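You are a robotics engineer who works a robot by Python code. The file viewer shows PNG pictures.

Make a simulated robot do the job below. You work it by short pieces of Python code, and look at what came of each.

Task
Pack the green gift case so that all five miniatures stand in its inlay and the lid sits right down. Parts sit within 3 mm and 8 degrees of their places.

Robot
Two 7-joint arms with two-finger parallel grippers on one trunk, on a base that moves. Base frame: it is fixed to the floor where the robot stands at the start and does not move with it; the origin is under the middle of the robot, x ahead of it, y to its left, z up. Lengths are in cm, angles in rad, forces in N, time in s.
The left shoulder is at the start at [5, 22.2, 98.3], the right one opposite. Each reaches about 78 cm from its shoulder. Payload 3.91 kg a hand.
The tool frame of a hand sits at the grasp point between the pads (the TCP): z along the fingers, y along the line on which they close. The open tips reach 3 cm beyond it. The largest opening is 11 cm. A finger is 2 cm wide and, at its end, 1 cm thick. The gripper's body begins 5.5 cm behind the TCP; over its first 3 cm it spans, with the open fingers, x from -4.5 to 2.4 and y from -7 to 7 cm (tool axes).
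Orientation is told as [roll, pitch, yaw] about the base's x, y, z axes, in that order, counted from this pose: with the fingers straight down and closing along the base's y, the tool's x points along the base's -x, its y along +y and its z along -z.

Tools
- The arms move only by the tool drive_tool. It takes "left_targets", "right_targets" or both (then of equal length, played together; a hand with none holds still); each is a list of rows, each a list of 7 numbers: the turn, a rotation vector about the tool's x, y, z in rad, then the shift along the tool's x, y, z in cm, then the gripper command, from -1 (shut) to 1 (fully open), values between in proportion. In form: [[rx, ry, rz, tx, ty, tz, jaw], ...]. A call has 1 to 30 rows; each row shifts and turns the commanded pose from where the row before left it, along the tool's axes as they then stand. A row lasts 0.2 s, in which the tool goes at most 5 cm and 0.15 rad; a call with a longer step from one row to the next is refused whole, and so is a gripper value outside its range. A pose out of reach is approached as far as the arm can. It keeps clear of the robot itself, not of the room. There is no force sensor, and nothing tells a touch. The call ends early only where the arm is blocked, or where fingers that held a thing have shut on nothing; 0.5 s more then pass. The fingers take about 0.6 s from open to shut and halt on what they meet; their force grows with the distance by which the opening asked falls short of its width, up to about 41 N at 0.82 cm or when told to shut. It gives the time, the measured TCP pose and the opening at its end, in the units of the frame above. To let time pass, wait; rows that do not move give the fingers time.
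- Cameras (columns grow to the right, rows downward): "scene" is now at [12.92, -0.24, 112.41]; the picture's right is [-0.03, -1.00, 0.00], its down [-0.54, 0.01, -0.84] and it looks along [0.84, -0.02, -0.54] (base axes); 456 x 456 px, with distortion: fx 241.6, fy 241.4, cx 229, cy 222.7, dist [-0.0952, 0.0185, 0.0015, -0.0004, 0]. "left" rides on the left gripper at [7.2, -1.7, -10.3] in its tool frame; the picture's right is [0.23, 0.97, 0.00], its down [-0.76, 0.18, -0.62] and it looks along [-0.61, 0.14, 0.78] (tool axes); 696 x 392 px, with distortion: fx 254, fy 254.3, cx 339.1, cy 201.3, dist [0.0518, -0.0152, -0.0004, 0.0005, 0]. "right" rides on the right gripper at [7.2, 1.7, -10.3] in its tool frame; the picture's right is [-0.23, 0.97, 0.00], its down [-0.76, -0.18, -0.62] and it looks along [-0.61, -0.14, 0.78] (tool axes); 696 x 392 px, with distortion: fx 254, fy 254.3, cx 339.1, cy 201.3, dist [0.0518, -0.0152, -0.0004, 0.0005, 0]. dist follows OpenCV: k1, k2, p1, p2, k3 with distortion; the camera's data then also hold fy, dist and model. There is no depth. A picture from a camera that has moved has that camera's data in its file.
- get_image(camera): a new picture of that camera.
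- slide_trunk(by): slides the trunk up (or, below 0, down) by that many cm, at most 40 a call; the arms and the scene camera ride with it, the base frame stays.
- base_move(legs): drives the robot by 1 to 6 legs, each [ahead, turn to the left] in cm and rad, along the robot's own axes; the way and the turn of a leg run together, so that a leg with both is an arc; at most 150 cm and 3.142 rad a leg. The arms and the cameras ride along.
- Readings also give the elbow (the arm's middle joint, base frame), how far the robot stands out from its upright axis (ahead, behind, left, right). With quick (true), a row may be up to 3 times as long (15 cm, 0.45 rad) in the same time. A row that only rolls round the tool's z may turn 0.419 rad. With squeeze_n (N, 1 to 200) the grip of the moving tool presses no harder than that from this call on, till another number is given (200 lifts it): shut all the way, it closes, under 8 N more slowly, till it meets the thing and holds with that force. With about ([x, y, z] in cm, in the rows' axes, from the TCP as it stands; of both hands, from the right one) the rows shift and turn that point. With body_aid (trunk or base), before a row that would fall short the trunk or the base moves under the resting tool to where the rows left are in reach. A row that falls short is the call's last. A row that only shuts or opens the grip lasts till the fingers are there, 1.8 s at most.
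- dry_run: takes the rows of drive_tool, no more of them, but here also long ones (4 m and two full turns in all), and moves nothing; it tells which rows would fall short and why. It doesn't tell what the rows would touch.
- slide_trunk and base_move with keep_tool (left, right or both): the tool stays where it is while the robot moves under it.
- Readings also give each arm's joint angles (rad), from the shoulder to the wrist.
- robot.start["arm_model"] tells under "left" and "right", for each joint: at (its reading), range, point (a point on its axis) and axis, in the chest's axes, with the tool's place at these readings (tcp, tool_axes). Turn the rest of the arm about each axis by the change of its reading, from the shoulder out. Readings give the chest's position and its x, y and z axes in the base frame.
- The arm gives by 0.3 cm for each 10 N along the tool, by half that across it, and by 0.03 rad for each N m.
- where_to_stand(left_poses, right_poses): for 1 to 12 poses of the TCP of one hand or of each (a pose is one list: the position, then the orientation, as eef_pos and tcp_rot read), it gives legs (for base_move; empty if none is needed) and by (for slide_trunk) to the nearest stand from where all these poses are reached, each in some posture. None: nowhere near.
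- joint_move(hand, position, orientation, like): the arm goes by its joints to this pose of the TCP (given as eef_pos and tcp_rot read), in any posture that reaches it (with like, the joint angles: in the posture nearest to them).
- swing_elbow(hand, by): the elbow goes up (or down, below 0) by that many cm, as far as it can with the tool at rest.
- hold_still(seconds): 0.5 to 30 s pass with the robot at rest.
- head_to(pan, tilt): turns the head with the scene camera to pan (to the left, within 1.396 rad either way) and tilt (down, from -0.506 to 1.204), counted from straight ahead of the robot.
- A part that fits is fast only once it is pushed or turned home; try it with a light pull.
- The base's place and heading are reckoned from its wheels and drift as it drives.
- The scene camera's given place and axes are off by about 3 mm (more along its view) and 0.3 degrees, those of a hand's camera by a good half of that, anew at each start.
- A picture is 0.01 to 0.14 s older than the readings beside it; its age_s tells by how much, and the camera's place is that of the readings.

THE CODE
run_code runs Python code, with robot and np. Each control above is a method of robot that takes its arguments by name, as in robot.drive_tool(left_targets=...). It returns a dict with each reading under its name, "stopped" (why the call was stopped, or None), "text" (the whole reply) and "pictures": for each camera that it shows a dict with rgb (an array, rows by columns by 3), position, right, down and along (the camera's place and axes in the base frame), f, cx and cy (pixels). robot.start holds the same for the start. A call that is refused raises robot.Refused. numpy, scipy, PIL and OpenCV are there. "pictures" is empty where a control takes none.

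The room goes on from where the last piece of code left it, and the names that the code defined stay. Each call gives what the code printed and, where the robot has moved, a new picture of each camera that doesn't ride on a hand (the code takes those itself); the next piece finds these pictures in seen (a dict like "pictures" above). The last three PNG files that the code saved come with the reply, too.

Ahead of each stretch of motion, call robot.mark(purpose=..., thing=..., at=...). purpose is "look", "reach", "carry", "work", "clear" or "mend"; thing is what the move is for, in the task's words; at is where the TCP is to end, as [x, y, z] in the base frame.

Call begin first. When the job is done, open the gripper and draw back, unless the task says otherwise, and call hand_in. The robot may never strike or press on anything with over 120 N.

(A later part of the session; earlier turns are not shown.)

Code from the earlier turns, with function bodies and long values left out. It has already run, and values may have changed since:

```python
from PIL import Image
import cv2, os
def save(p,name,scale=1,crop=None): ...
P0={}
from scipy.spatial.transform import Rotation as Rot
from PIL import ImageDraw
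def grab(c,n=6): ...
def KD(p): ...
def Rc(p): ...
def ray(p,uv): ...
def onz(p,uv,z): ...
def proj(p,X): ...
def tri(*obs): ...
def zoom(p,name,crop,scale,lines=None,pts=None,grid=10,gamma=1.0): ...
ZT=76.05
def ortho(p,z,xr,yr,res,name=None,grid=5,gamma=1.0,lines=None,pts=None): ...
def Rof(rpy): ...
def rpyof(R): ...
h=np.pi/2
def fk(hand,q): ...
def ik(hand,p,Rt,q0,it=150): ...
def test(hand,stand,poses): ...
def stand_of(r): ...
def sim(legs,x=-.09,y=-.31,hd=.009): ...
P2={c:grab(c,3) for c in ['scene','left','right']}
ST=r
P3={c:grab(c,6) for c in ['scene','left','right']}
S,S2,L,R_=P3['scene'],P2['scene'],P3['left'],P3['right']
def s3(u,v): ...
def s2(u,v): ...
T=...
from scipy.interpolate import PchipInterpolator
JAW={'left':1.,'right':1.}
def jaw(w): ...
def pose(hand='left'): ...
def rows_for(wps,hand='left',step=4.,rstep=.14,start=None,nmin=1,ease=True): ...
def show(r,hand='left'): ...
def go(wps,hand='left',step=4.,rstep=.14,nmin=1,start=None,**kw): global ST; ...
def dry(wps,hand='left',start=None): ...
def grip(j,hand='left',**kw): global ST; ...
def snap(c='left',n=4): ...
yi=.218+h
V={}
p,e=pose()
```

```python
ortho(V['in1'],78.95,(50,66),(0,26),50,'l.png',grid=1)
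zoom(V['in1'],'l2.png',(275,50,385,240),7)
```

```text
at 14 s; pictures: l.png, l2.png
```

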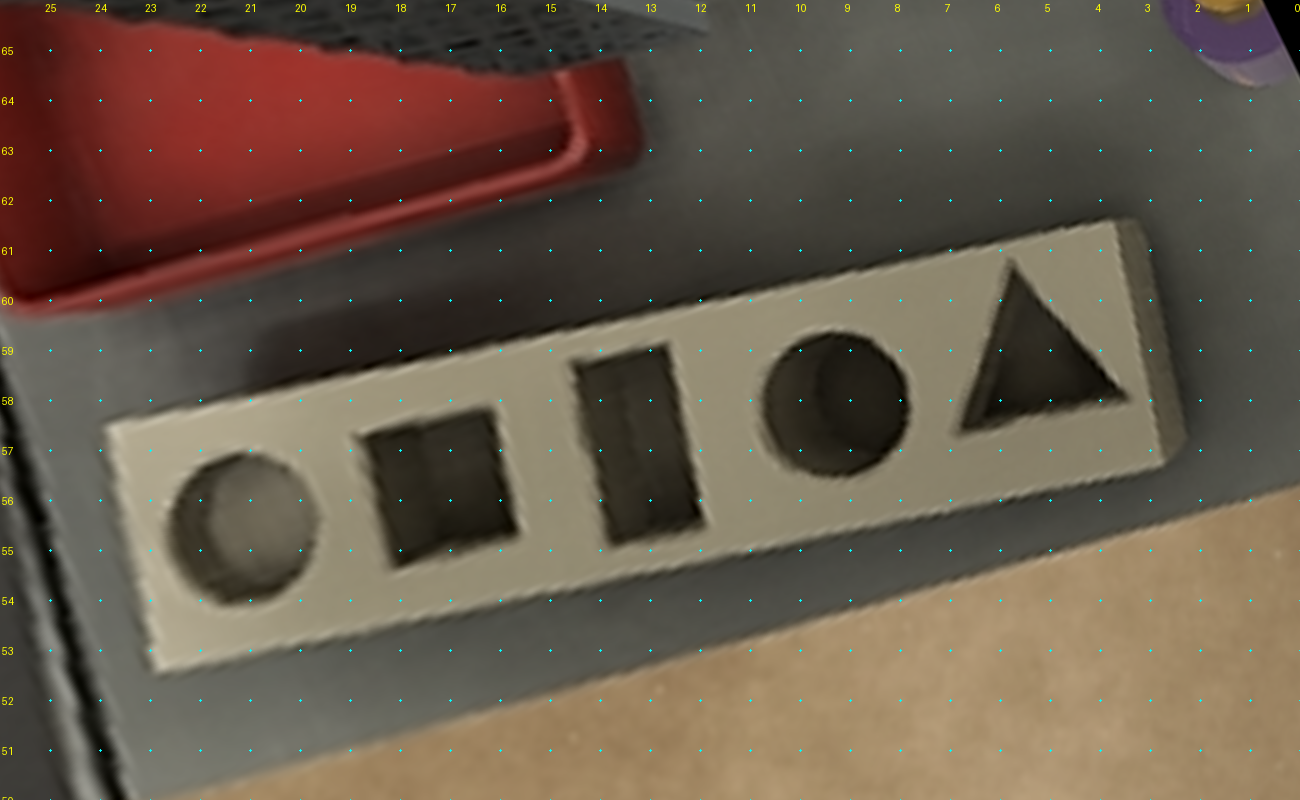

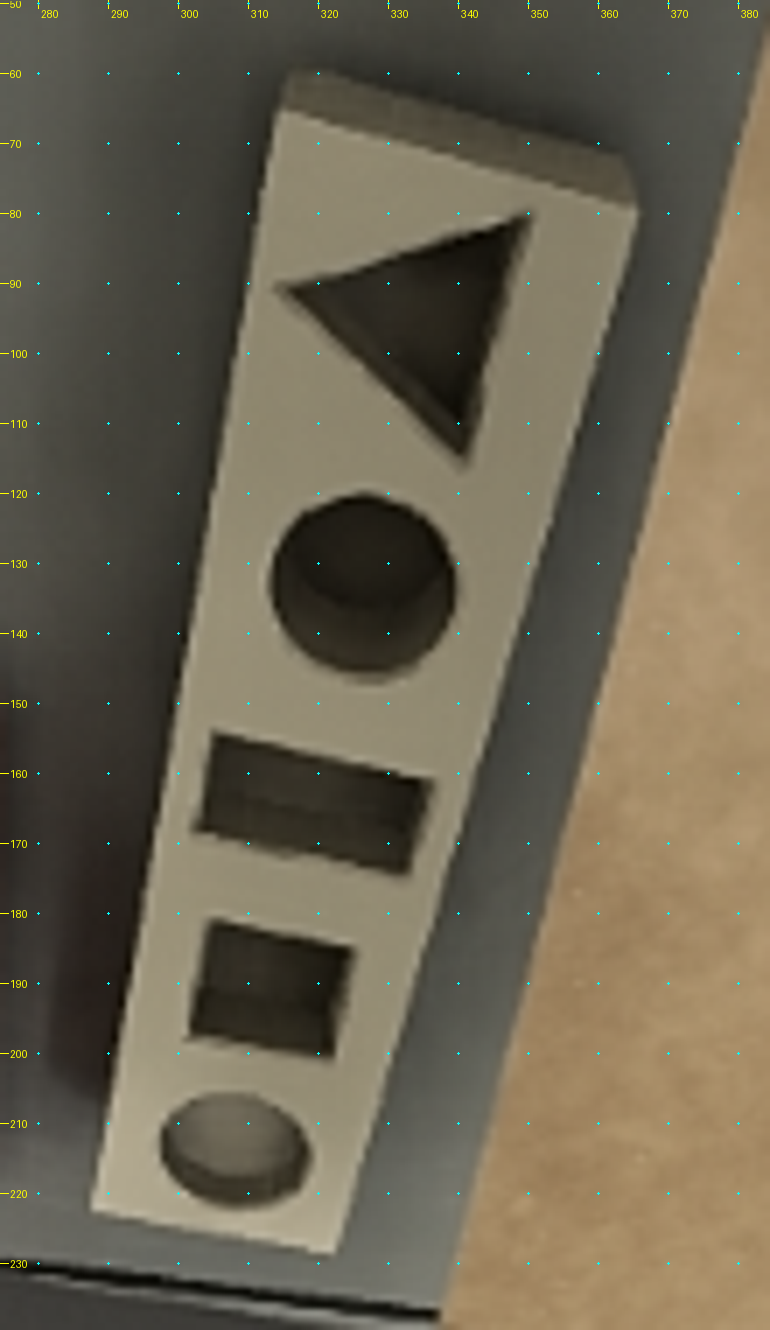

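```python
from scipy.optimize import least_squares
from scipy.ndimage import map_coordinates, gaussian_filter1d
def seg(a,b,n=None,m=.08,sp=.25):
    a,b=np.array(a,float),np.array(b,float)
    t=np.linspace(m,1-m,n)[:,None]; d=(b-a)/np.linalg.norm(b-a)
    return np.hstack([a+t*(b-a),np.tile(d,(n,1))])
def arc(c,r,n=24,a0=0,a1=2*np.pi):
    t=a0+(np.arange(n)+.5)/n*(a1-a0)
    return np.stack([c[0]+r*np.cos(t),c[1]+r*np.sin(t),np.full(n,c[2]),-np.sin(t),np.cos(t),0*t],1)
def poly(P,ns,m=.15):
    return np.vstack([seg(P[i],P[(i+1)%len(P)],ns[i%len(ns)],m) for i in range(len(P)) if ns[i%len(ns)]])
def rect(cx,cy,z,w,l): return np.array([[cx+w/2,cy-l/2,z],[cx+w/2,cy+l/2,z],[cx-w/2,cy+l/2,z],[cx-w/2,cy-l/2,z]])
def trian(cx,cy,z,R): return np.array([[cx+R*np.cos(a),cy+R*np.sin(a),z] for a in np.arange(3)*2*np.pi/3])
def place(E,g):
    R=Rot.from_euler('ZYX',[g['yaw'],g.get('ry',0),g.get('rx',0)]).as_matrix(); t=np.array([g['x'],g['y'],g['z']])
    E=np.atleast_2d(np.array(E,float))
    return E@R.T+t if E.shape[1]==3 else np.hstack([E[:,:3]@R.T+t,E[:,3:]@R.T])
def inlay_edges(g,p=None,outer=True,holes=(0,1,2,3,4)):
    E=[]
    if outer: E.append(poly(rect(0,0,0,g['W'],g['L']),[50,14],.04))
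    pt=g['pitch']
    if 0 in holes: E.append(arc((0,2*pt,0),g['r']))
    if 1 in holes: E.append(poly(rect(0,pt,0,g['sq'],g['sq']),[7]))
    if 2 in holes: E.append(poly(rect(0,0,0,g['ra'],g['rb']),[5,10]))
    if 3 in holes: E.append(arc((0,-pt,0),g['r']))
    if 4 in holes: E.append(poly(trian(g['tx'],-2*pt,0,g['tR']),[9],.2))
    return place(np.vstack(E),g)
def findedges(p,E,rad=3,thr=4,lin=1.0):
    q=proj(p,E[:,:3]); t=proj(p,E[:,:3]+.01*E[:,3:])-q; t/=np.linalg.norm(t,axis=1)[:,None]+1e-12; n=np.stack([-t[:,1],t[:,0]],1)
    s=np.arange(-rad-1,rad+1.01,.2); img=np.asarray(p['rgb']).astype(float)
    if lin!=1: img=255*(img/255)**lin
    prof=0
    for o in (-1,0,1):
        U=q[:,None,:]+s[None,:,None]*n[:,None,:]+o*t[:,None,:]
        prof=prof+cv2.remap(img.astype(np.float32),U[...,0].astype(np.float32),U[...,1].astype(np.float32),cv2.INTER_CUBIC,borderMode=cv2.BORDER_REPLICATE)/3
    G=np.linalg.norm(gaussian_filter1d(prof,2.5,axis=1,order=1)*5,axis=2)
    Gw=G*(np.abs(s)<=rad)*np.exp(-.5*(s/(1.2*rad))**2)
    k=np.clip(Gw.argmax(1),1,len(s)-2); i=np.arange(len(q))
    for _ in range(4):
        k=np.clip(k+(G[i,k+1]>G[i,k])*1-(G[i,k-1]>G[i,k])*1,1,len(s)-2)
    a,b,c=G[i,k-1],G[i,k],G[i,k+1]
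    off=s[k]+.2*.5*(a-c)/np.minimum(a-2*b+c,-1e-9)
    H,W=img.shape[:2]
    ok=(b>thr)&(b>=a)&(b>=c)&(q[:,0]>2)&(q[:,0]<W-3)&(q[:,1]>2)&(q[:,1]<H-3)
    if 'mask' in p:
        qi=np.clip(np.round(q).astype(int),0,[W-1,H-1]); ok&=p['mask'][qi[:,1],qi[:,0]]>0
    return q+np.where(ok,off,0)[:,None]*n,n,ok
def fit(model,g,free,views,rads=(5,3,2,1.5),thr=4,prior=None,verbose=True,fs=.3):
    g=dict(g); g0=dict(g)
    for rad in rads:
        obs=[findedges(p,model(g,p),rad,thr) for p in views]
        def res(x):
            gg=dict(g); gg.update(zip(free,x)); out=[]
            for p,(q,n,ok) in zip(views,obs):
                out.append(((proj(p,model(gg,p)[:,:3])-q)*n).sum(1)[ok]*p.get('wt',1))
            if prior: out.append(np.array([(gg[k]-g0[k])/s*.2 for k,s in prior.items()]))
            return np.concatenate(out)
        r=least_squares(res,[g[k] for k in free],loss='cauchy' if rad<=2 else 'soft_l1',f_scale=fs)
        g.update(zip(free,map(float,r.x)))
    sd=np.sqrt(np.diag(np.linalg.pinv(r.jac.T@r.jac)))*1.5*np.median(np.abs(r.fun))
    if verbose: print(' '.join('%s=%.3f(%.3f)'%(k,g[k],s) for k,s in zip(free,sd)),'| n',len(r.fun),'med %.2f'%np.median(np.abs(r.fun)),'out',int((np.abs(r.fun)>.8).sum()))
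    return g
def overlay(p,E,name,scale=None,pad=15,gamma=1.,crop=None):
    q=proj(p,E[:,:3]); H,W=p['rgb'].shape[:2]
    if crop is None: crop=(int(max(0,q[:,0].min()-pad)),int(max(0,q[:,1].min()-pad)),int(min(W,q[:,0].max()+pad)),int(min(H,q[:,1].max()+pad)))
    if scale is None: scale=max(2,int(min(1300/(crop[2]-crop[0]),1000/(crop[3]-crop[1]))))
    zoom(p,name,crop,scale,gamma=gamma,grid=20)
    im=Image.open(name); d=ImageDraw.Draw(im)
    for u,v in q:
        x,y=(u-crop[0]+.5)*scale,(v-crop[1]+.5)*scale; d.ellipse([x-1.2,y-1.2,x+1.2,y+1.2],fill=(255,0,0))
    im.save(name)
gi=dict(x=57.1,y=13.3,z=78.95,yaw=.203,rx=0,ry=0,W=5.1,L=20.6,pitch=4.1,r=1.48,sq=2.7,ra=3.8,rb=2.0,tR=2.1,tx=.1)
gi=fit(inlay_edges,gi,['x','y','yaw','W','L','pitch','r','sq','ra','rb','tR','tx'],[V['in1']])
gi=fit(inlay_edges,gi,['x','y','yaw','rx','ry','W','L','pitch','r','sq','ra','rb','tR','tx'],[V['in1']])
overlay(V['in1'],inlay_edges(gi),'l.png',7)
```

```text
x=57.096(0.002) y=13.251(0.003) yaw=0.203(0.000) W=5.051(0.004) L=20.483(0.010) pitch=4.027(0.002) r=1.473(0.004) sq=2.695(0.011) ra=3.760(0.012) rb=1.983(0.011) tR=1.998(0.007) tx=-0.003(0.006) | n 261 med 0.09 out 5
x=57.099(0.002) y=13.237(0.004) yaw=0.202(0.000) rx=0.015(0.002) ry=0.001(0.005) W=5.054(0.004) L=20.394(0.015) pitch=4.000(0.004) r=1.471(0.004) sq=2.675(0.012) ra=3.761(0.012) rb=1.954(0.011) tR=2.004(0.007) tx=-0.006(0.006) | n 261 med 0.09 out 4
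at 14 s; pictures: l.png
```

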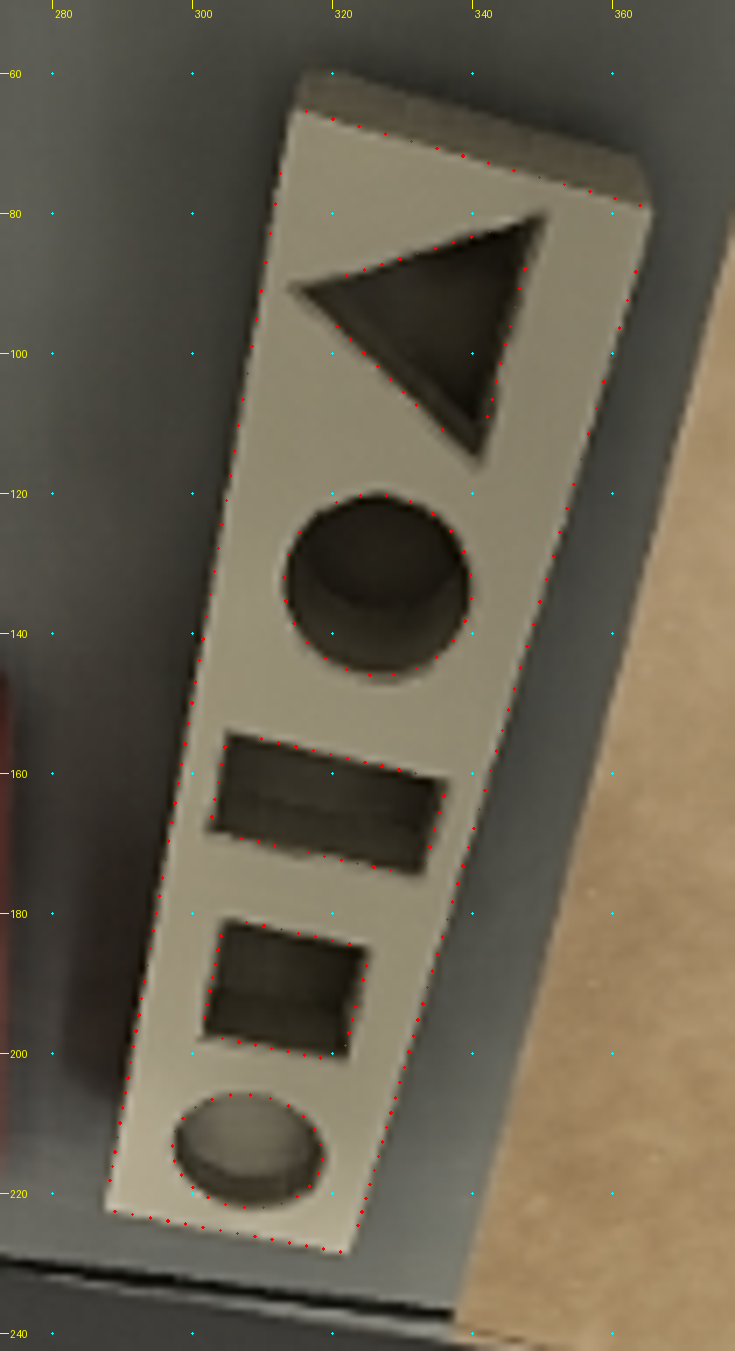

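```python
yi=.202+h
go([[57.75,10,87,0,0,yi,jaw(7.2)]])
V['in2']=snap()
save(V['in2'],'l2.png',2)
p,e=pose(); print(Rof(e).T@(V['in2']['position']-p))
def bodymask(p):
    m=np.ones((392,696),np.uint8)
    cv2.fillPoly(m,[np.array([[0,310],[35,255],[70,205],[125,203],[545,266],[600,340],[640,392],[0,392]])],0)
    p['mask']=m; return p
bodymask(V['in2']);bodymask(V['in1'])
g2=fit(inlay_edges,gi,['x','y','z','yaw','rx','ry','W','L','r','sq','ra','rb','tR','tx'],[V['in2']])
overlay(V['in2'],inlay_edges(g2),'l.png',5)
```

```text
t 15.1 stopped None pos [57.62, 10.04, 87.09] rot [0.004, 0.001, 1.773] w 7.22 q [1.707, 1.904, -1.995, 2.361, -1.812, 1.398, -0.897] elbow [31.78, 21.31, 111.47] chest [35.23, -29.59, 113.35]
  rows 4 err [-0.13   0.04   0.09   0.004  0.001  0.   ]
[  7.244  -1.834 -10.34 ]
x=57.028(0.002) y=13.114(0.002) z=79.032(0.006) yaw=0.200(0.000) rx=-0.000(0.001) ry=-0.001(0.003) W=5.036(0.003) L=20.425(0.006) r=1.463(0.002) sq=2.636(0.005) ra=3.736(0.006) rb=1.949(0.005) tR=1.982(0.003) tx=0.008(0.002) | n 224 med 0.07 out 1
at 15 s; pictures: scene, l2.png, l.png
```

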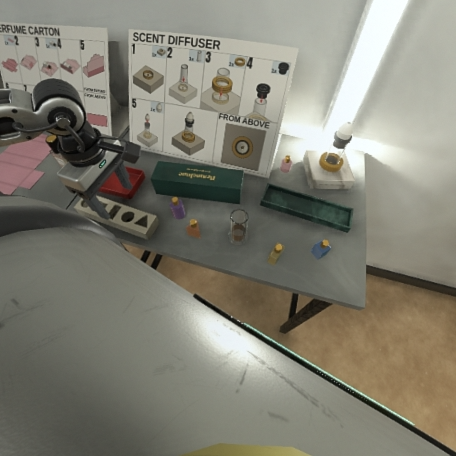

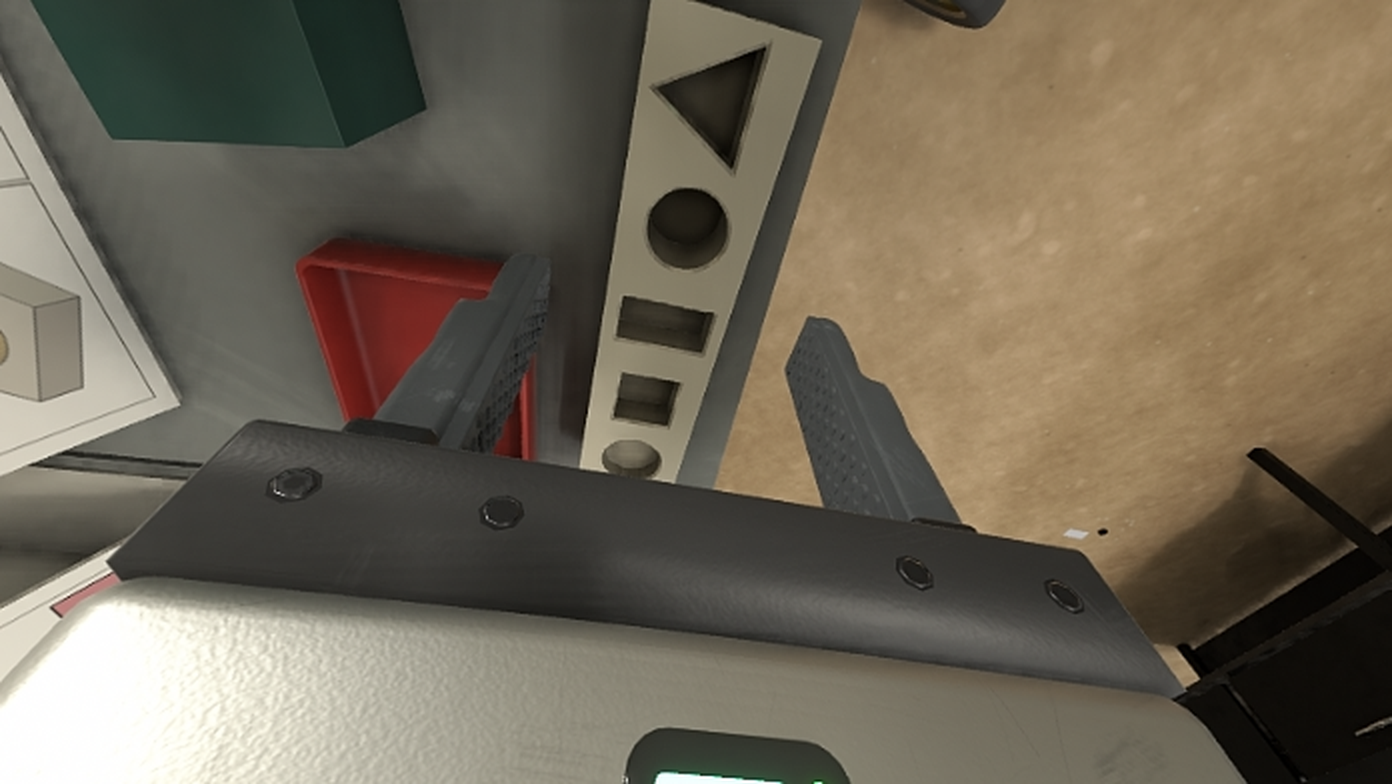

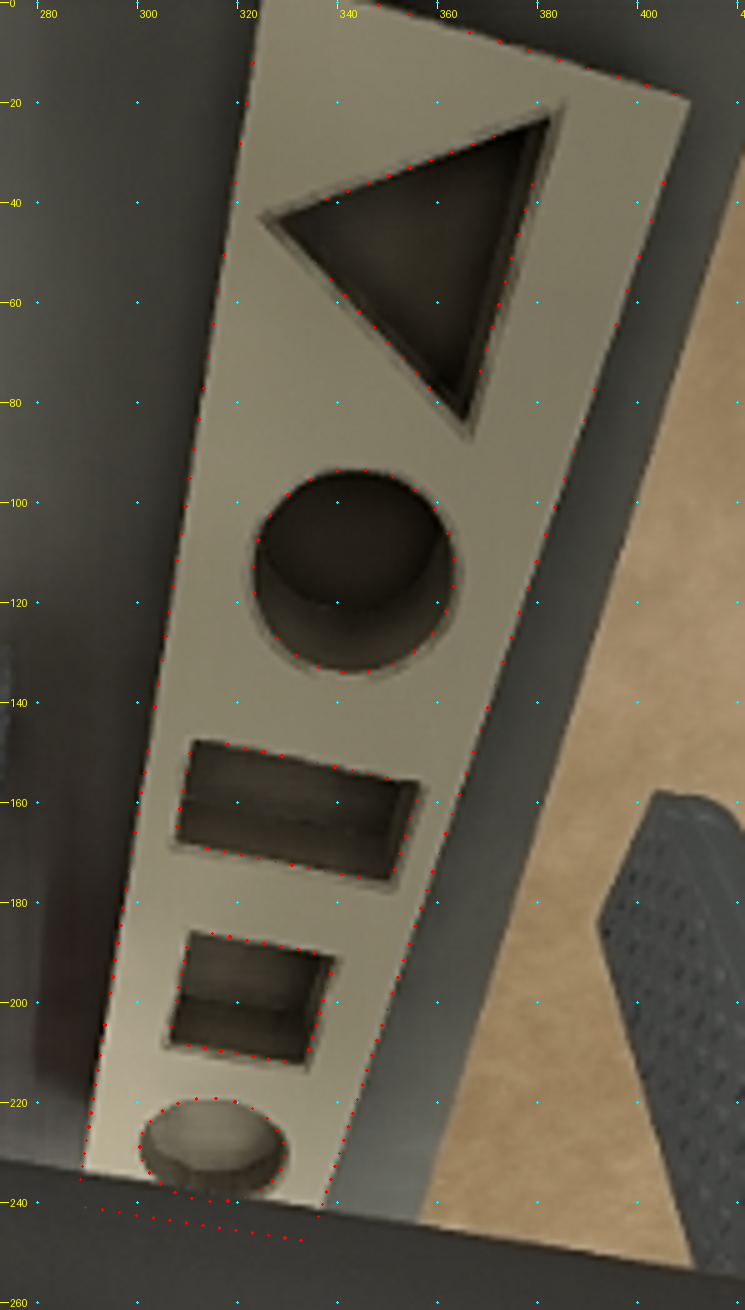

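```python
RT=np.array([[0.229,0.973,-0.001],[-0.7605,0.1785,-0.624],[-0.6075,0.144,0.7815]])
CT=np.array([7.26,-1.74,-10.38])
def toolcam(p,c=None):
    q=dict(p); q['position']=CT.copy() if c is None else np.array(c); q['right'],q['down'],q['along']=RT; return q
ims=[]
for k,p,cl,cr in [(0,P0['left'],(205,105,255,165),(410,155,460,215)),(1,V['in1'],(220,110,270,170),(400,150,450,210)),(2,V['in2'],(240,115,290,175),(380,145,430,205))]:
    zoom(p,'a.png',cl,9,gamma=.7); zoom(p,'b.png',cr,9,gamma=.7)
    ims.append(np.vstack([np.array(Image.open('a.png')),np.array(Image.open('b.png'))]))
os.remove('a.png');os.remove('b.png')
Image.fromarray(np.hstack(ims)).save('l.png')
```

```text
at 15 s; pictures: l.png
```

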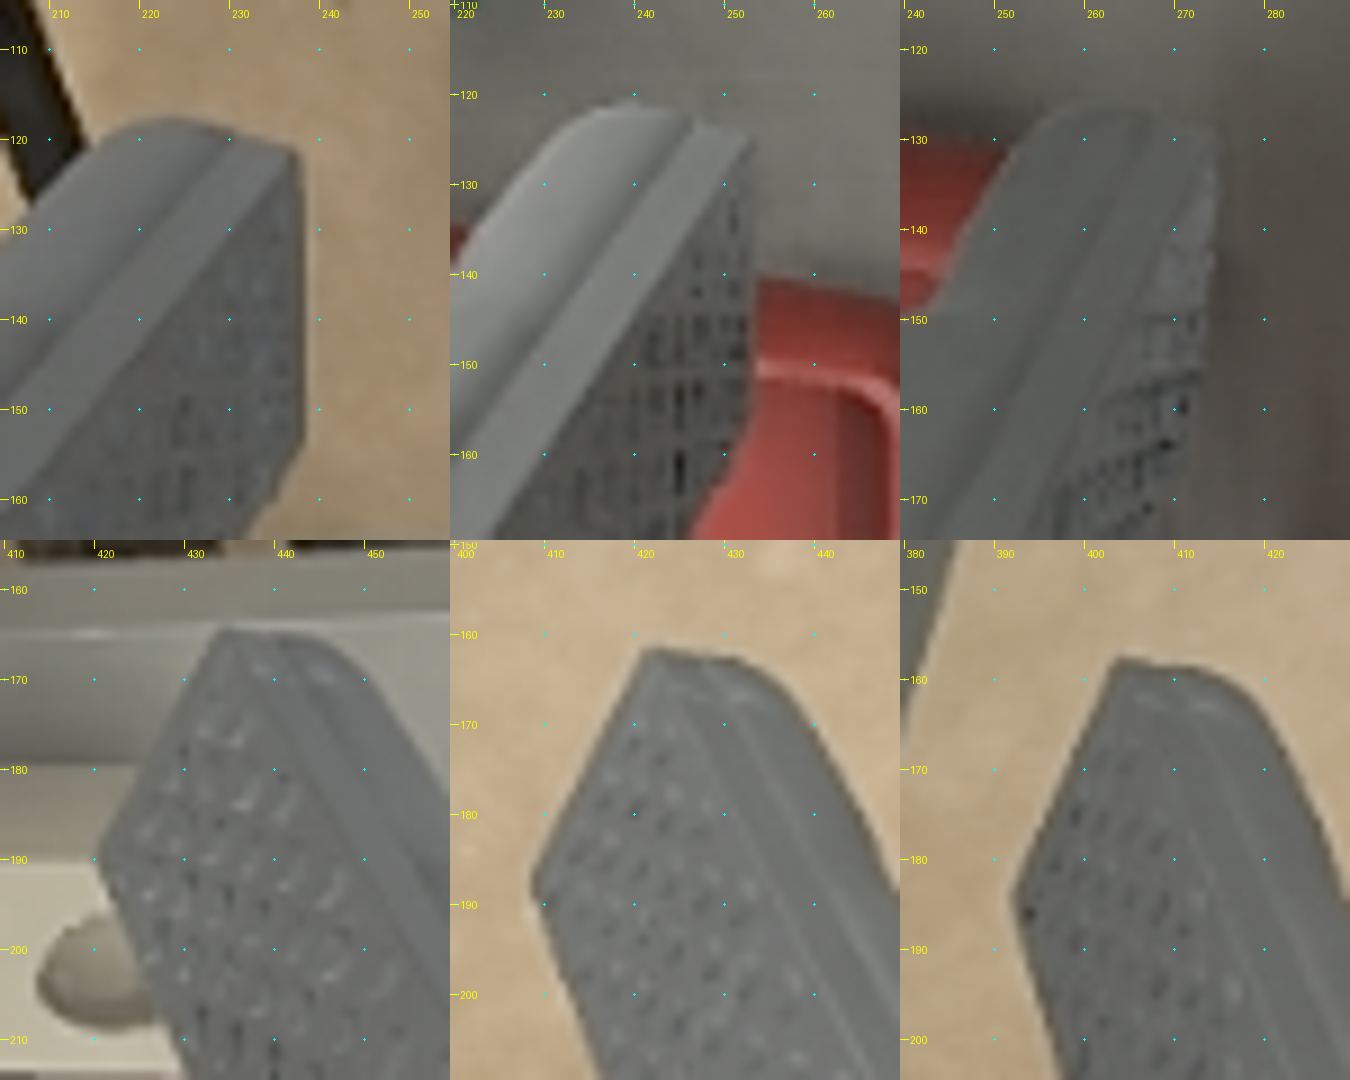

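```python
FO=[(-10.99,1,(238.3,121.5)),(-10.99,-1,(238.5,154.3)),(10.99,1,(433.5,164)),(10.99,-1,(420,189.6)),
    (-9.42,1,(253.7,124.6)),(-9.42,-1,(252.6,157.2)),(9.42,1,(421,161.3)),(9.42,-1,(408.2,187.4)),
    (-7.22,1,(275,129.3)),(7.22,1,(403.3,157.3)),(7.22,-1,(391.6,184.2))]
def rs(x):
    c=toolcam(P0['left'],x[:3])
    return np.concatenate([proj(c,[s*x[3],w/2+np.sign(w)*x[4],3.0])[0]-uv for w,s,uv in FO])
r=least_squares(rs,list(CT)+[1,0]); print(r.x,r.fun)
r=least_squares(lambda x:rs(list(x)+[0]),list(CT)+[1]); print(r.x,r.fun)
```

```text
[  7.149  -1.611 -10.088   0.967   0.062] [-0.195 -0.252  0.215 -0.518  0.247 -0.083 -0.365  0.364 -0.048  0.158
  0.374 -0.514  0.205 -0.016 -0.232  0.276 -0.131  0.22   0.095  0.225
 -0.19   0.22 ]
[ 7.057 -1.591 -9.921  0.955] [-0.346 -0.29   0.077 -0.542  0.409 -0.053 -0.218  0.397  0.004  0.165
  0.421 -0.501  0.206 -0.019 -0.235  0.279  0.19   0.288 -0.137  0.172
 -0.408  0.18 ]
at 15 s; pictures: none, as the robot has not moved
```

```python
CT=np.array([7.26,-1.64,-10.3])
yi=.200+h
go([[57.0,12.9,84,0,0,yi,jaw(6.8)],[56.97,13.10,81.05,0,0,yi,jaw(6.8)]],step=2.5)
V['in3']=bodymask(snap())
save(V['in3'],'l2.png',2)
p,e=pose(); print(Rof(e).T@(V['in3']['position']-p))
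g3=fit(inlay_edges,g2,['x','y','z','yaw','rx','ry'],[V['in3']],rads=(8,5,3,2,1.5))
overlay(V['in3'],inlay_edges(g3),'l.png',4,crop=(220,0,460,260))
```

```text
t 17.0 stopped None pos [57.03, 13.05, 81.04] rot [-0.002, 0.0, 1.773] w 6.83 q [1.616, 1.883, -2.135, 2.222, -1.92, 1.169, -0.97] elbow [32.26, 21.31, 111.79] chest [35.4, -29.56, 113.24]
  rows 4 err [ 0.06  -0.05  -0.01  -0.002  0.     0.002]
[  7.321  -1.725 -10.517]
x=56.922(0.001) y=13.122(0.002) z=79.208(0.004) yaw=0.202(0.000) rx=-0.000(0.001) ry=0.004(0.003) | n 150 med 0.10 out 0
at 17 s; pictures: scene, l2.png, l.png
```

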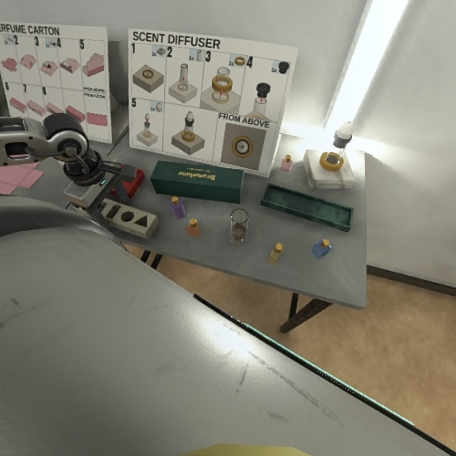

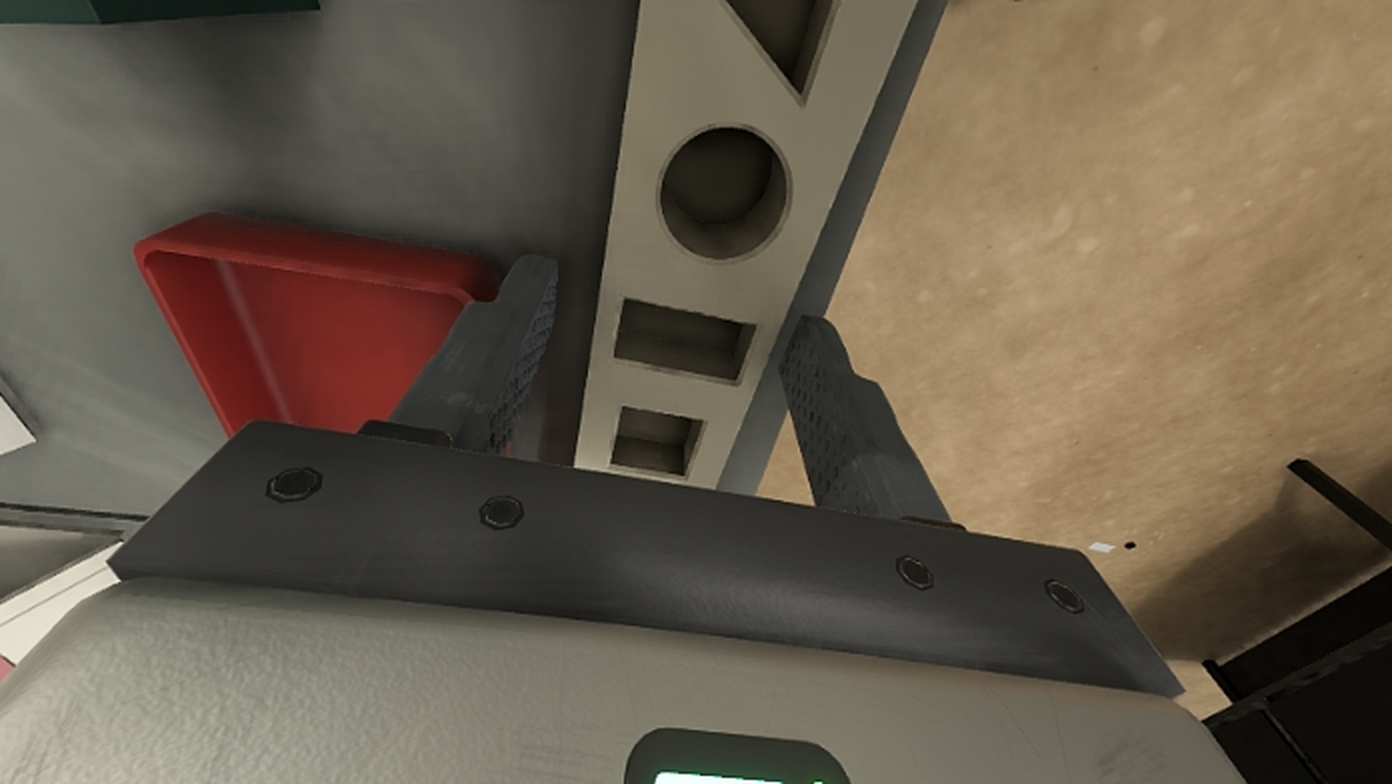

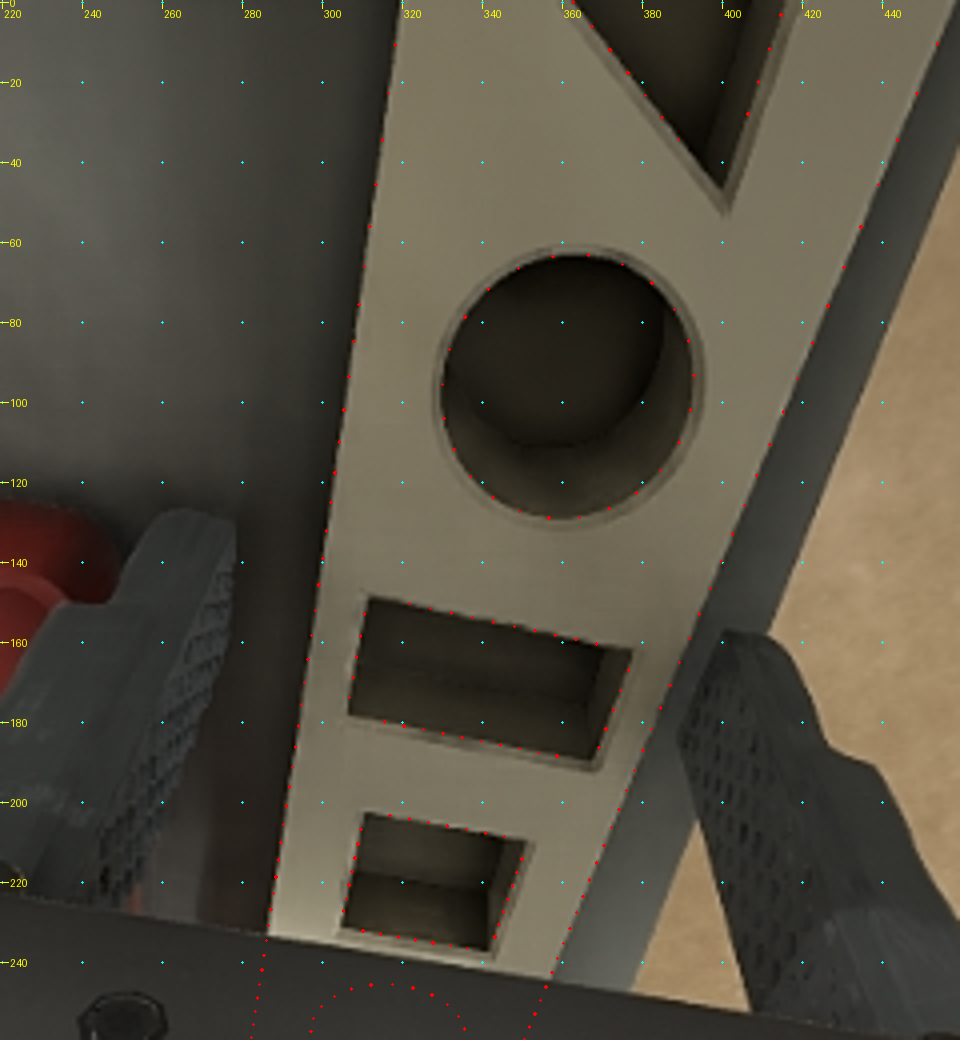

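```python
grip(-1,squeeze_n=25)
V['in4']=bodymask(snap())
def Tof(g):
    T=np.eye(4); T[:3,:3]=Rot.from_euler('ZYX',[g['yaw'],g.get('ry',0),g.get('rx',0)]).as_matrix(); T[:3,3]=[g['x'],g['y'],g['z']]; return T
def gof(T,g={}):
    g=dict(g); g['yaw'],g['ry'],g['rx']=map(float,Rot.from_matrix(T[:3,:3]).as_euler('ZYX')); g['x'],g['y'],g['z']=map(float,T[:3,3]); return g
U_,_,Vt_=np.linalg.svd(RT); RT=U_@Vt_
def Ttool_cam(p):
    T=np.eye(4); T[:3,:3]=Rc(p).T@RT; T[:3,3]=p['position']-T[:3,:3]@CT; return T
def Ttool(p,e):
    T=np.eye(4); T[:3,:3]=Rof(e); T[:3,3]=p; return T
inv=np.linalg.inv
def six(T): return np.r_[T[:3,3],rpyof(T[:3,:3])]
g4=fit(inlay_edges,g3,['x','y','z','yaw','rx','ry'],[V['in4']],rads=(6,4,3,2,1.5))
H_in=inv(Ttool_cam(V['in4']))@Tof(g4); print(H_in)
overlay(V['in4'],inlay_edges(g4),'l.png',4,crop=(220,0,460,260))
for k,g in [('in1',gi),('in2',g2),('in3',g3),('in4',g4)]:
    p=V[k]; print(k,six(Ttool_cam(p)),p['tcp'],p['rpy'],gof(Ttool(p['tcp'],p['rpy'])@inv(Ttool_cam(p))@Tof(g)))
```

```text
t 18.2 stopped None pos [57.05, 13.06, 81.05] rot [-0.004, 0.0, 1.772] w 4.92 q [1.616, 1.883, -2.133, 2.22, -1.92, 1.169, -0.97] elbow [32.26, 21.31, 111.79] chest [35.39, -29.56, 113.24]
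x=57.209(0.002) y=13.169(0.002) z=79.205(0.005) yaw=0.201(0.000) rx=-0.001(0.001) ry=0.003(0.003) | n 150 med 0.10 out 1
[[-0.001 -1.    -0.002 -0.133]
 [-1.     0.001 -0.01  -0.018]
 [ 0.01   0.002 -1.     2.061]
 [ 0.     0.     0.     1.   ]]
in1 [58.511  4.952 95.116 -0.004  0.001  1.789] [58.36  4.91 94.96] [-0.003  0.002  1.791] {'yaw': 0.20475367092878322, 'ry': 0.001715454804879224, 'rx': 0.013678503480388363, 'x': 56.919252170445866, 'y': 13.173975007333974, 'z': 78.78582540329336}
in2 [57.858 10.086 87.109  0.002  0.003  1.77 ] [57.62 10.04 87.09] [0.004 0.001 1.773] {'yaw': 0.20317814725177252, 'ry': 0.0012550622402665024, 'rx': 0.0022041370760469275, 'x': 56.75707351813169, 'y': 13.079593605631253, 'z': 79.02091613495966}
in3 [57.176 13.029 81.257 -0.006 -0.001  1.771] [57.03 13.05 81.04] [-0.002  0.     1.773] {'yaw': 0.20347224288059082, 'ry': 0.0076096506138816356, 'rx': -0.0012212365671363523, 'x': 56.76789852196636, 'y': 13.138971454571388, 'z': 78.99242570341667}
in4 [57.204 13.03  81.265 -0.007 -0.001  1.771] [57.05 13.06 81.05] [-0.004  0.     1.772] {'yaw': 0.20187823266777105, 'ry': 0.005913347598798024, 'rx': -0.0017385317005869927, 'x': 57.04904718832383, 'y': 13.196003814791744, 'z': 78.9894395923915}
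at 18 s; pictures: scene, l.png
```

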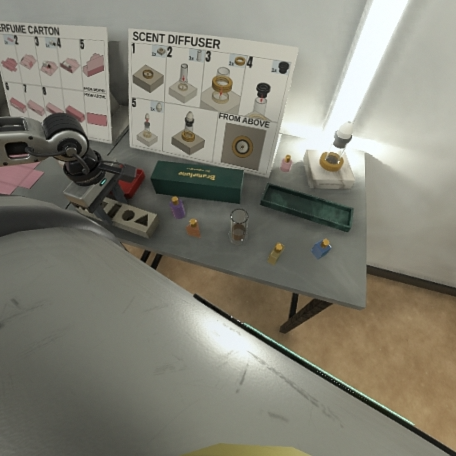

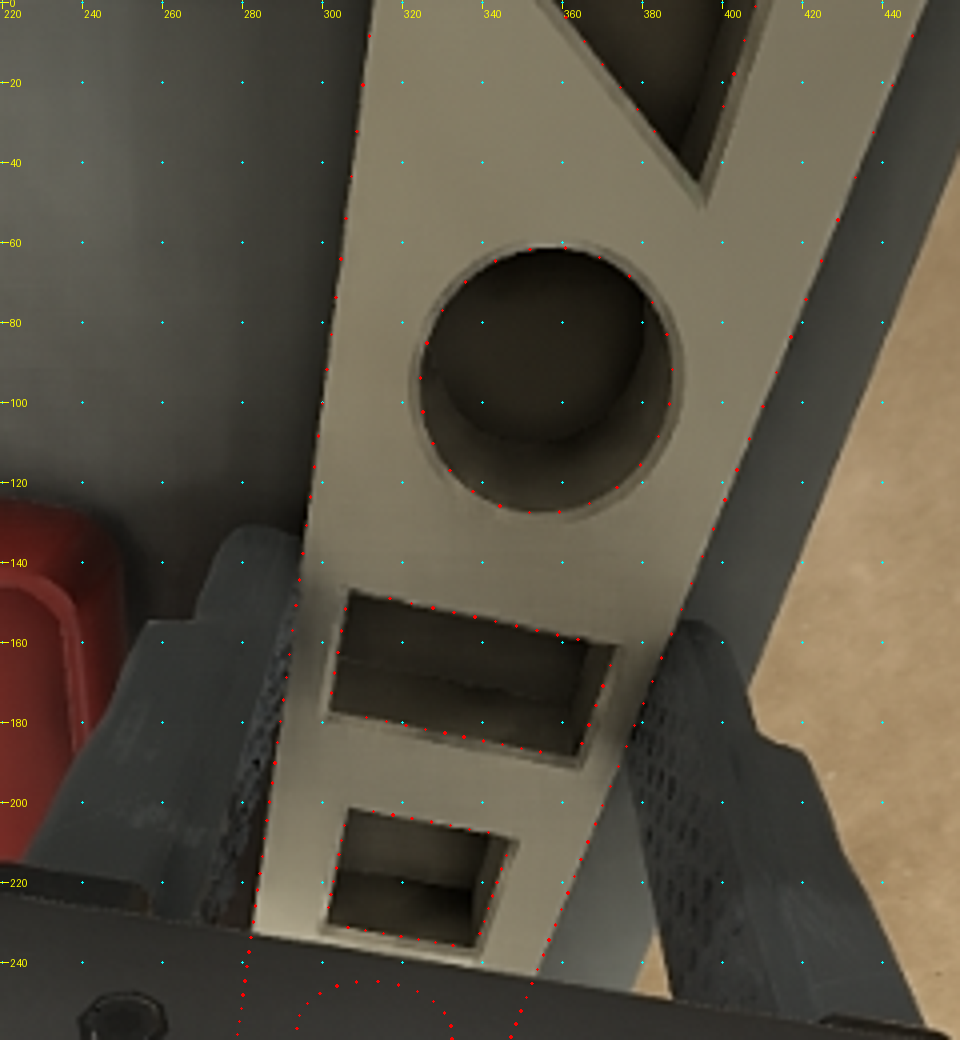

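```python
def tcpcam(p):
    q=dict(p); R=Rof(p['rpy']); q['position']=p['tcp']+R@CT; q['right'],q['down'],q['along']=RT@R.T; q['raw']={k:p[k] for k in('position','right','down','along')}; return q
def box_sil(g,p,W,L,Hh,top=True,ns=(40,12),vert=4,ref=None):
    # top at local z=0, bottom at -Hh ; visible edges
    c=inv(Tof(ref or g))@np.r_[p['position'],1]
    Pt=rect(0,0,0,W,L); Pb=rect(0,0,-Hh,W,L)
    W0,L0=(ref or g)['W'],(ref or g)['L']
    vis=[c[0]>W0/2+1,c[1]>L0/2+1,c[0]<-W0/2-1,c[1]<-L0/2-1]; E=[]
    for i in range(4):
        j=(i+1)%4
        if vis[i]: E.append(seg(Pb[i],Pb[j],ns[i%2],.05))
        if top or not vis[i]: E.append(seg(Pt[i],Pt[j],ns[i%2],.05))
        if vert and vis[i]!=vis[j]: E.append(seg(Pt[j],Pb[j],vert,.2))
    return np.vstack(E)
gt=dict(x=83.35,y=-23.85,z=78.05,yaw=.2,rx=0,ry=0,W=5.8,L=21.3,H=2.0,t=.3)
GT0=dict(gt)
def tray_sil(g,p): return place(box_sil(g,p,g['W'],g['L'],g['H'],top=False,ref=GT0),g)
for vs in [[tcpcam(P3['left'])],[P3['right']],[P3['scene']],[P2['scene']]]:
    g=fit(tray_sil,gt,['x','y','yaw','W','L'],vs,rads=(3,2,1.5),thr=2)
def off(g,a,b): return [g['x']+a*np.cos(g['yaw'])-b*np.sin(g['yaw']),g['y']+a*np.sin(g['yaw'])+b*np.cos(g['yaw'])]
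pv=off(gt,-7,-5.5)+[89.5,0,0,.2+h]
q=dict(V['in4']); q['tcp']=np.array(pv[:3]); q['rpy']=pv[3:]; q=tcpcam(q)
overlay(q,tray_sil(gt,q),'l.png',2,crop=(0,0,696,392))
path=[[57.4,12.6,88,0,0,yi],[62,4,93,0,0,yi],[73,-16,93,0,0,yi],pv]
print(pv); dry(path+[off(gt,0,0)+[81.3,0,0,yi]])
```

```text
x=83.363(0.009) y=-23.896(0.012) yaw=0.194(0.001) W=5.071(0.017) L=20.709(0.023) | n 112 med 0.17 out 11
x=83.316(0.005) y=-24.055(0.007) yaw=0.200(0.001) W=5.431(0.009) L=21.001(0.014) | n 112 med 0.10 out 8
x=82.995(0.020) y=-23.869(0.022) yaw=0.188(0.004) W=5.542(0.040) L=20.912(0.045) | n 112 med 0.21 out 11
x=83.406(0.014) y=-23.586(0.016) yaw=0.193(0.002) W=5.608(0.029) L=21.025(0.032) | n 112 med 0.17 out 11
[np.float64(77.58221527448414), np.float64(-30.631051493692258), 89.5, 0, 0, 1.7707963267948965]
19 every row is in reach
at 18 s; pictures: scene, l.png
```

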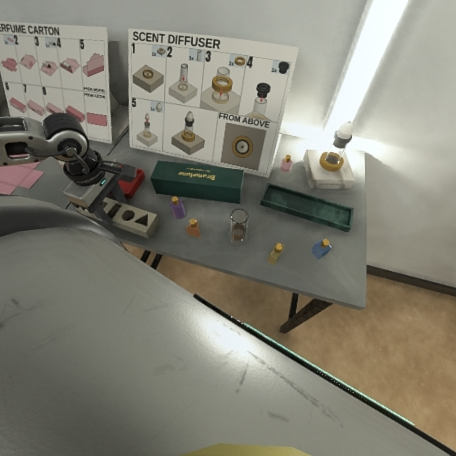

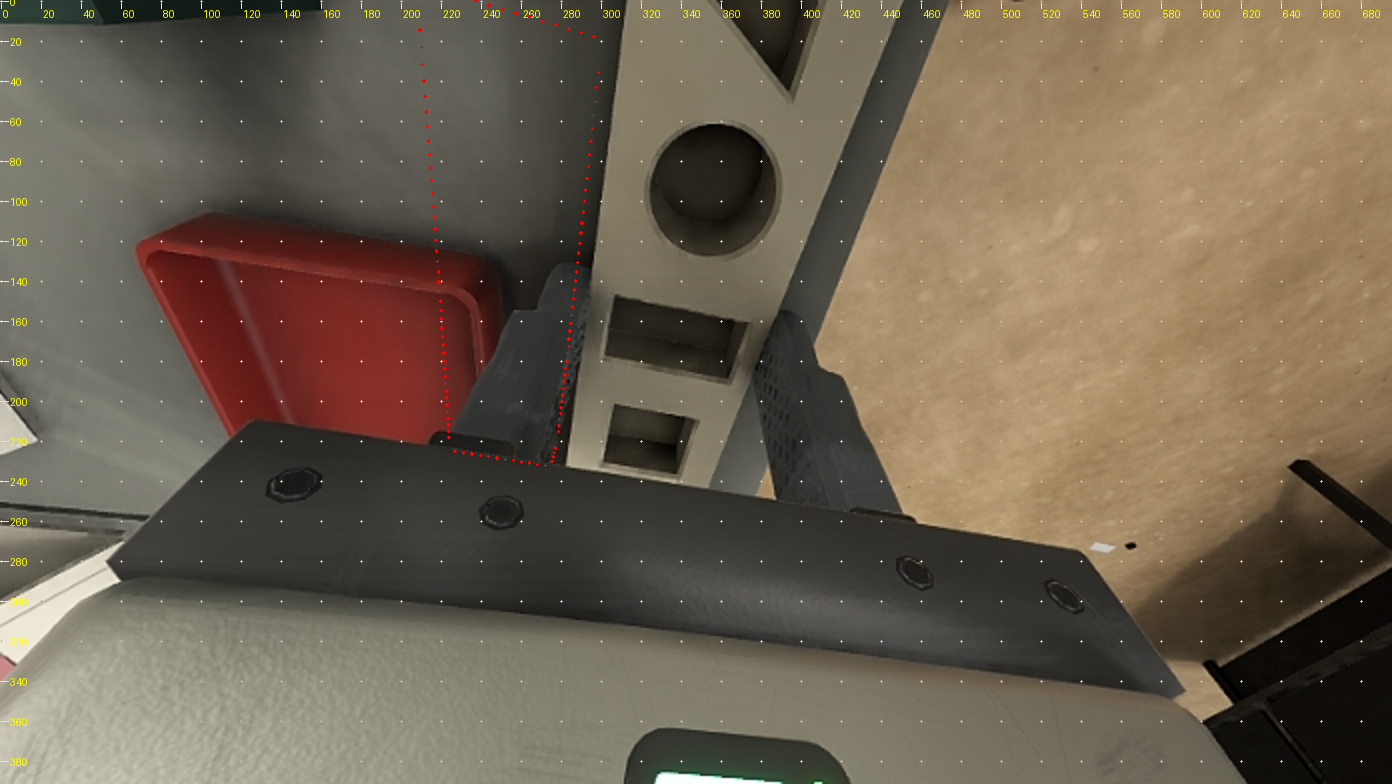

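```python
robot.mark(purpose='carry',thing='inlay',at=[83.35,-23.9,81.3])
pv=off(gt,-8,-5.5)+[90,0,0,.196+h]
go([[57.4,12.6,88,0,0,yi],[62,4,93,0,0,yi],[72,-19,93,0,0,yi],pv],step=3.5)
V['tr1']=bodymask(tcpcam(snap())); V['tr1s']=snap('scene'); V['tr1r']=snap('right')
save(V['tr1'],'l2.png',2)
zoom(V['tr1'],'l.png',(180,0,320,235),6,gamma=.6,grid=20)
save(V['tr1r'],'r.png',2)
```

```text
t 22.4 stopped None pos [76.51, -30.91, 89.84] rot [0.004, -0.002, 1.765] w 4.92 q [1.604, 0.183, -1.752, 1.595, -1.539, 1.396, 0.012] elbow [69.31, -3.57, 113.93] chest [35.39, -29.56, 113.23]
  rows 18 err [-0.092 -0.08  -0.16   0.004 -0.002 -0.002]
at 22 s; pictures: scene, l2.png, l.png, r.png
```

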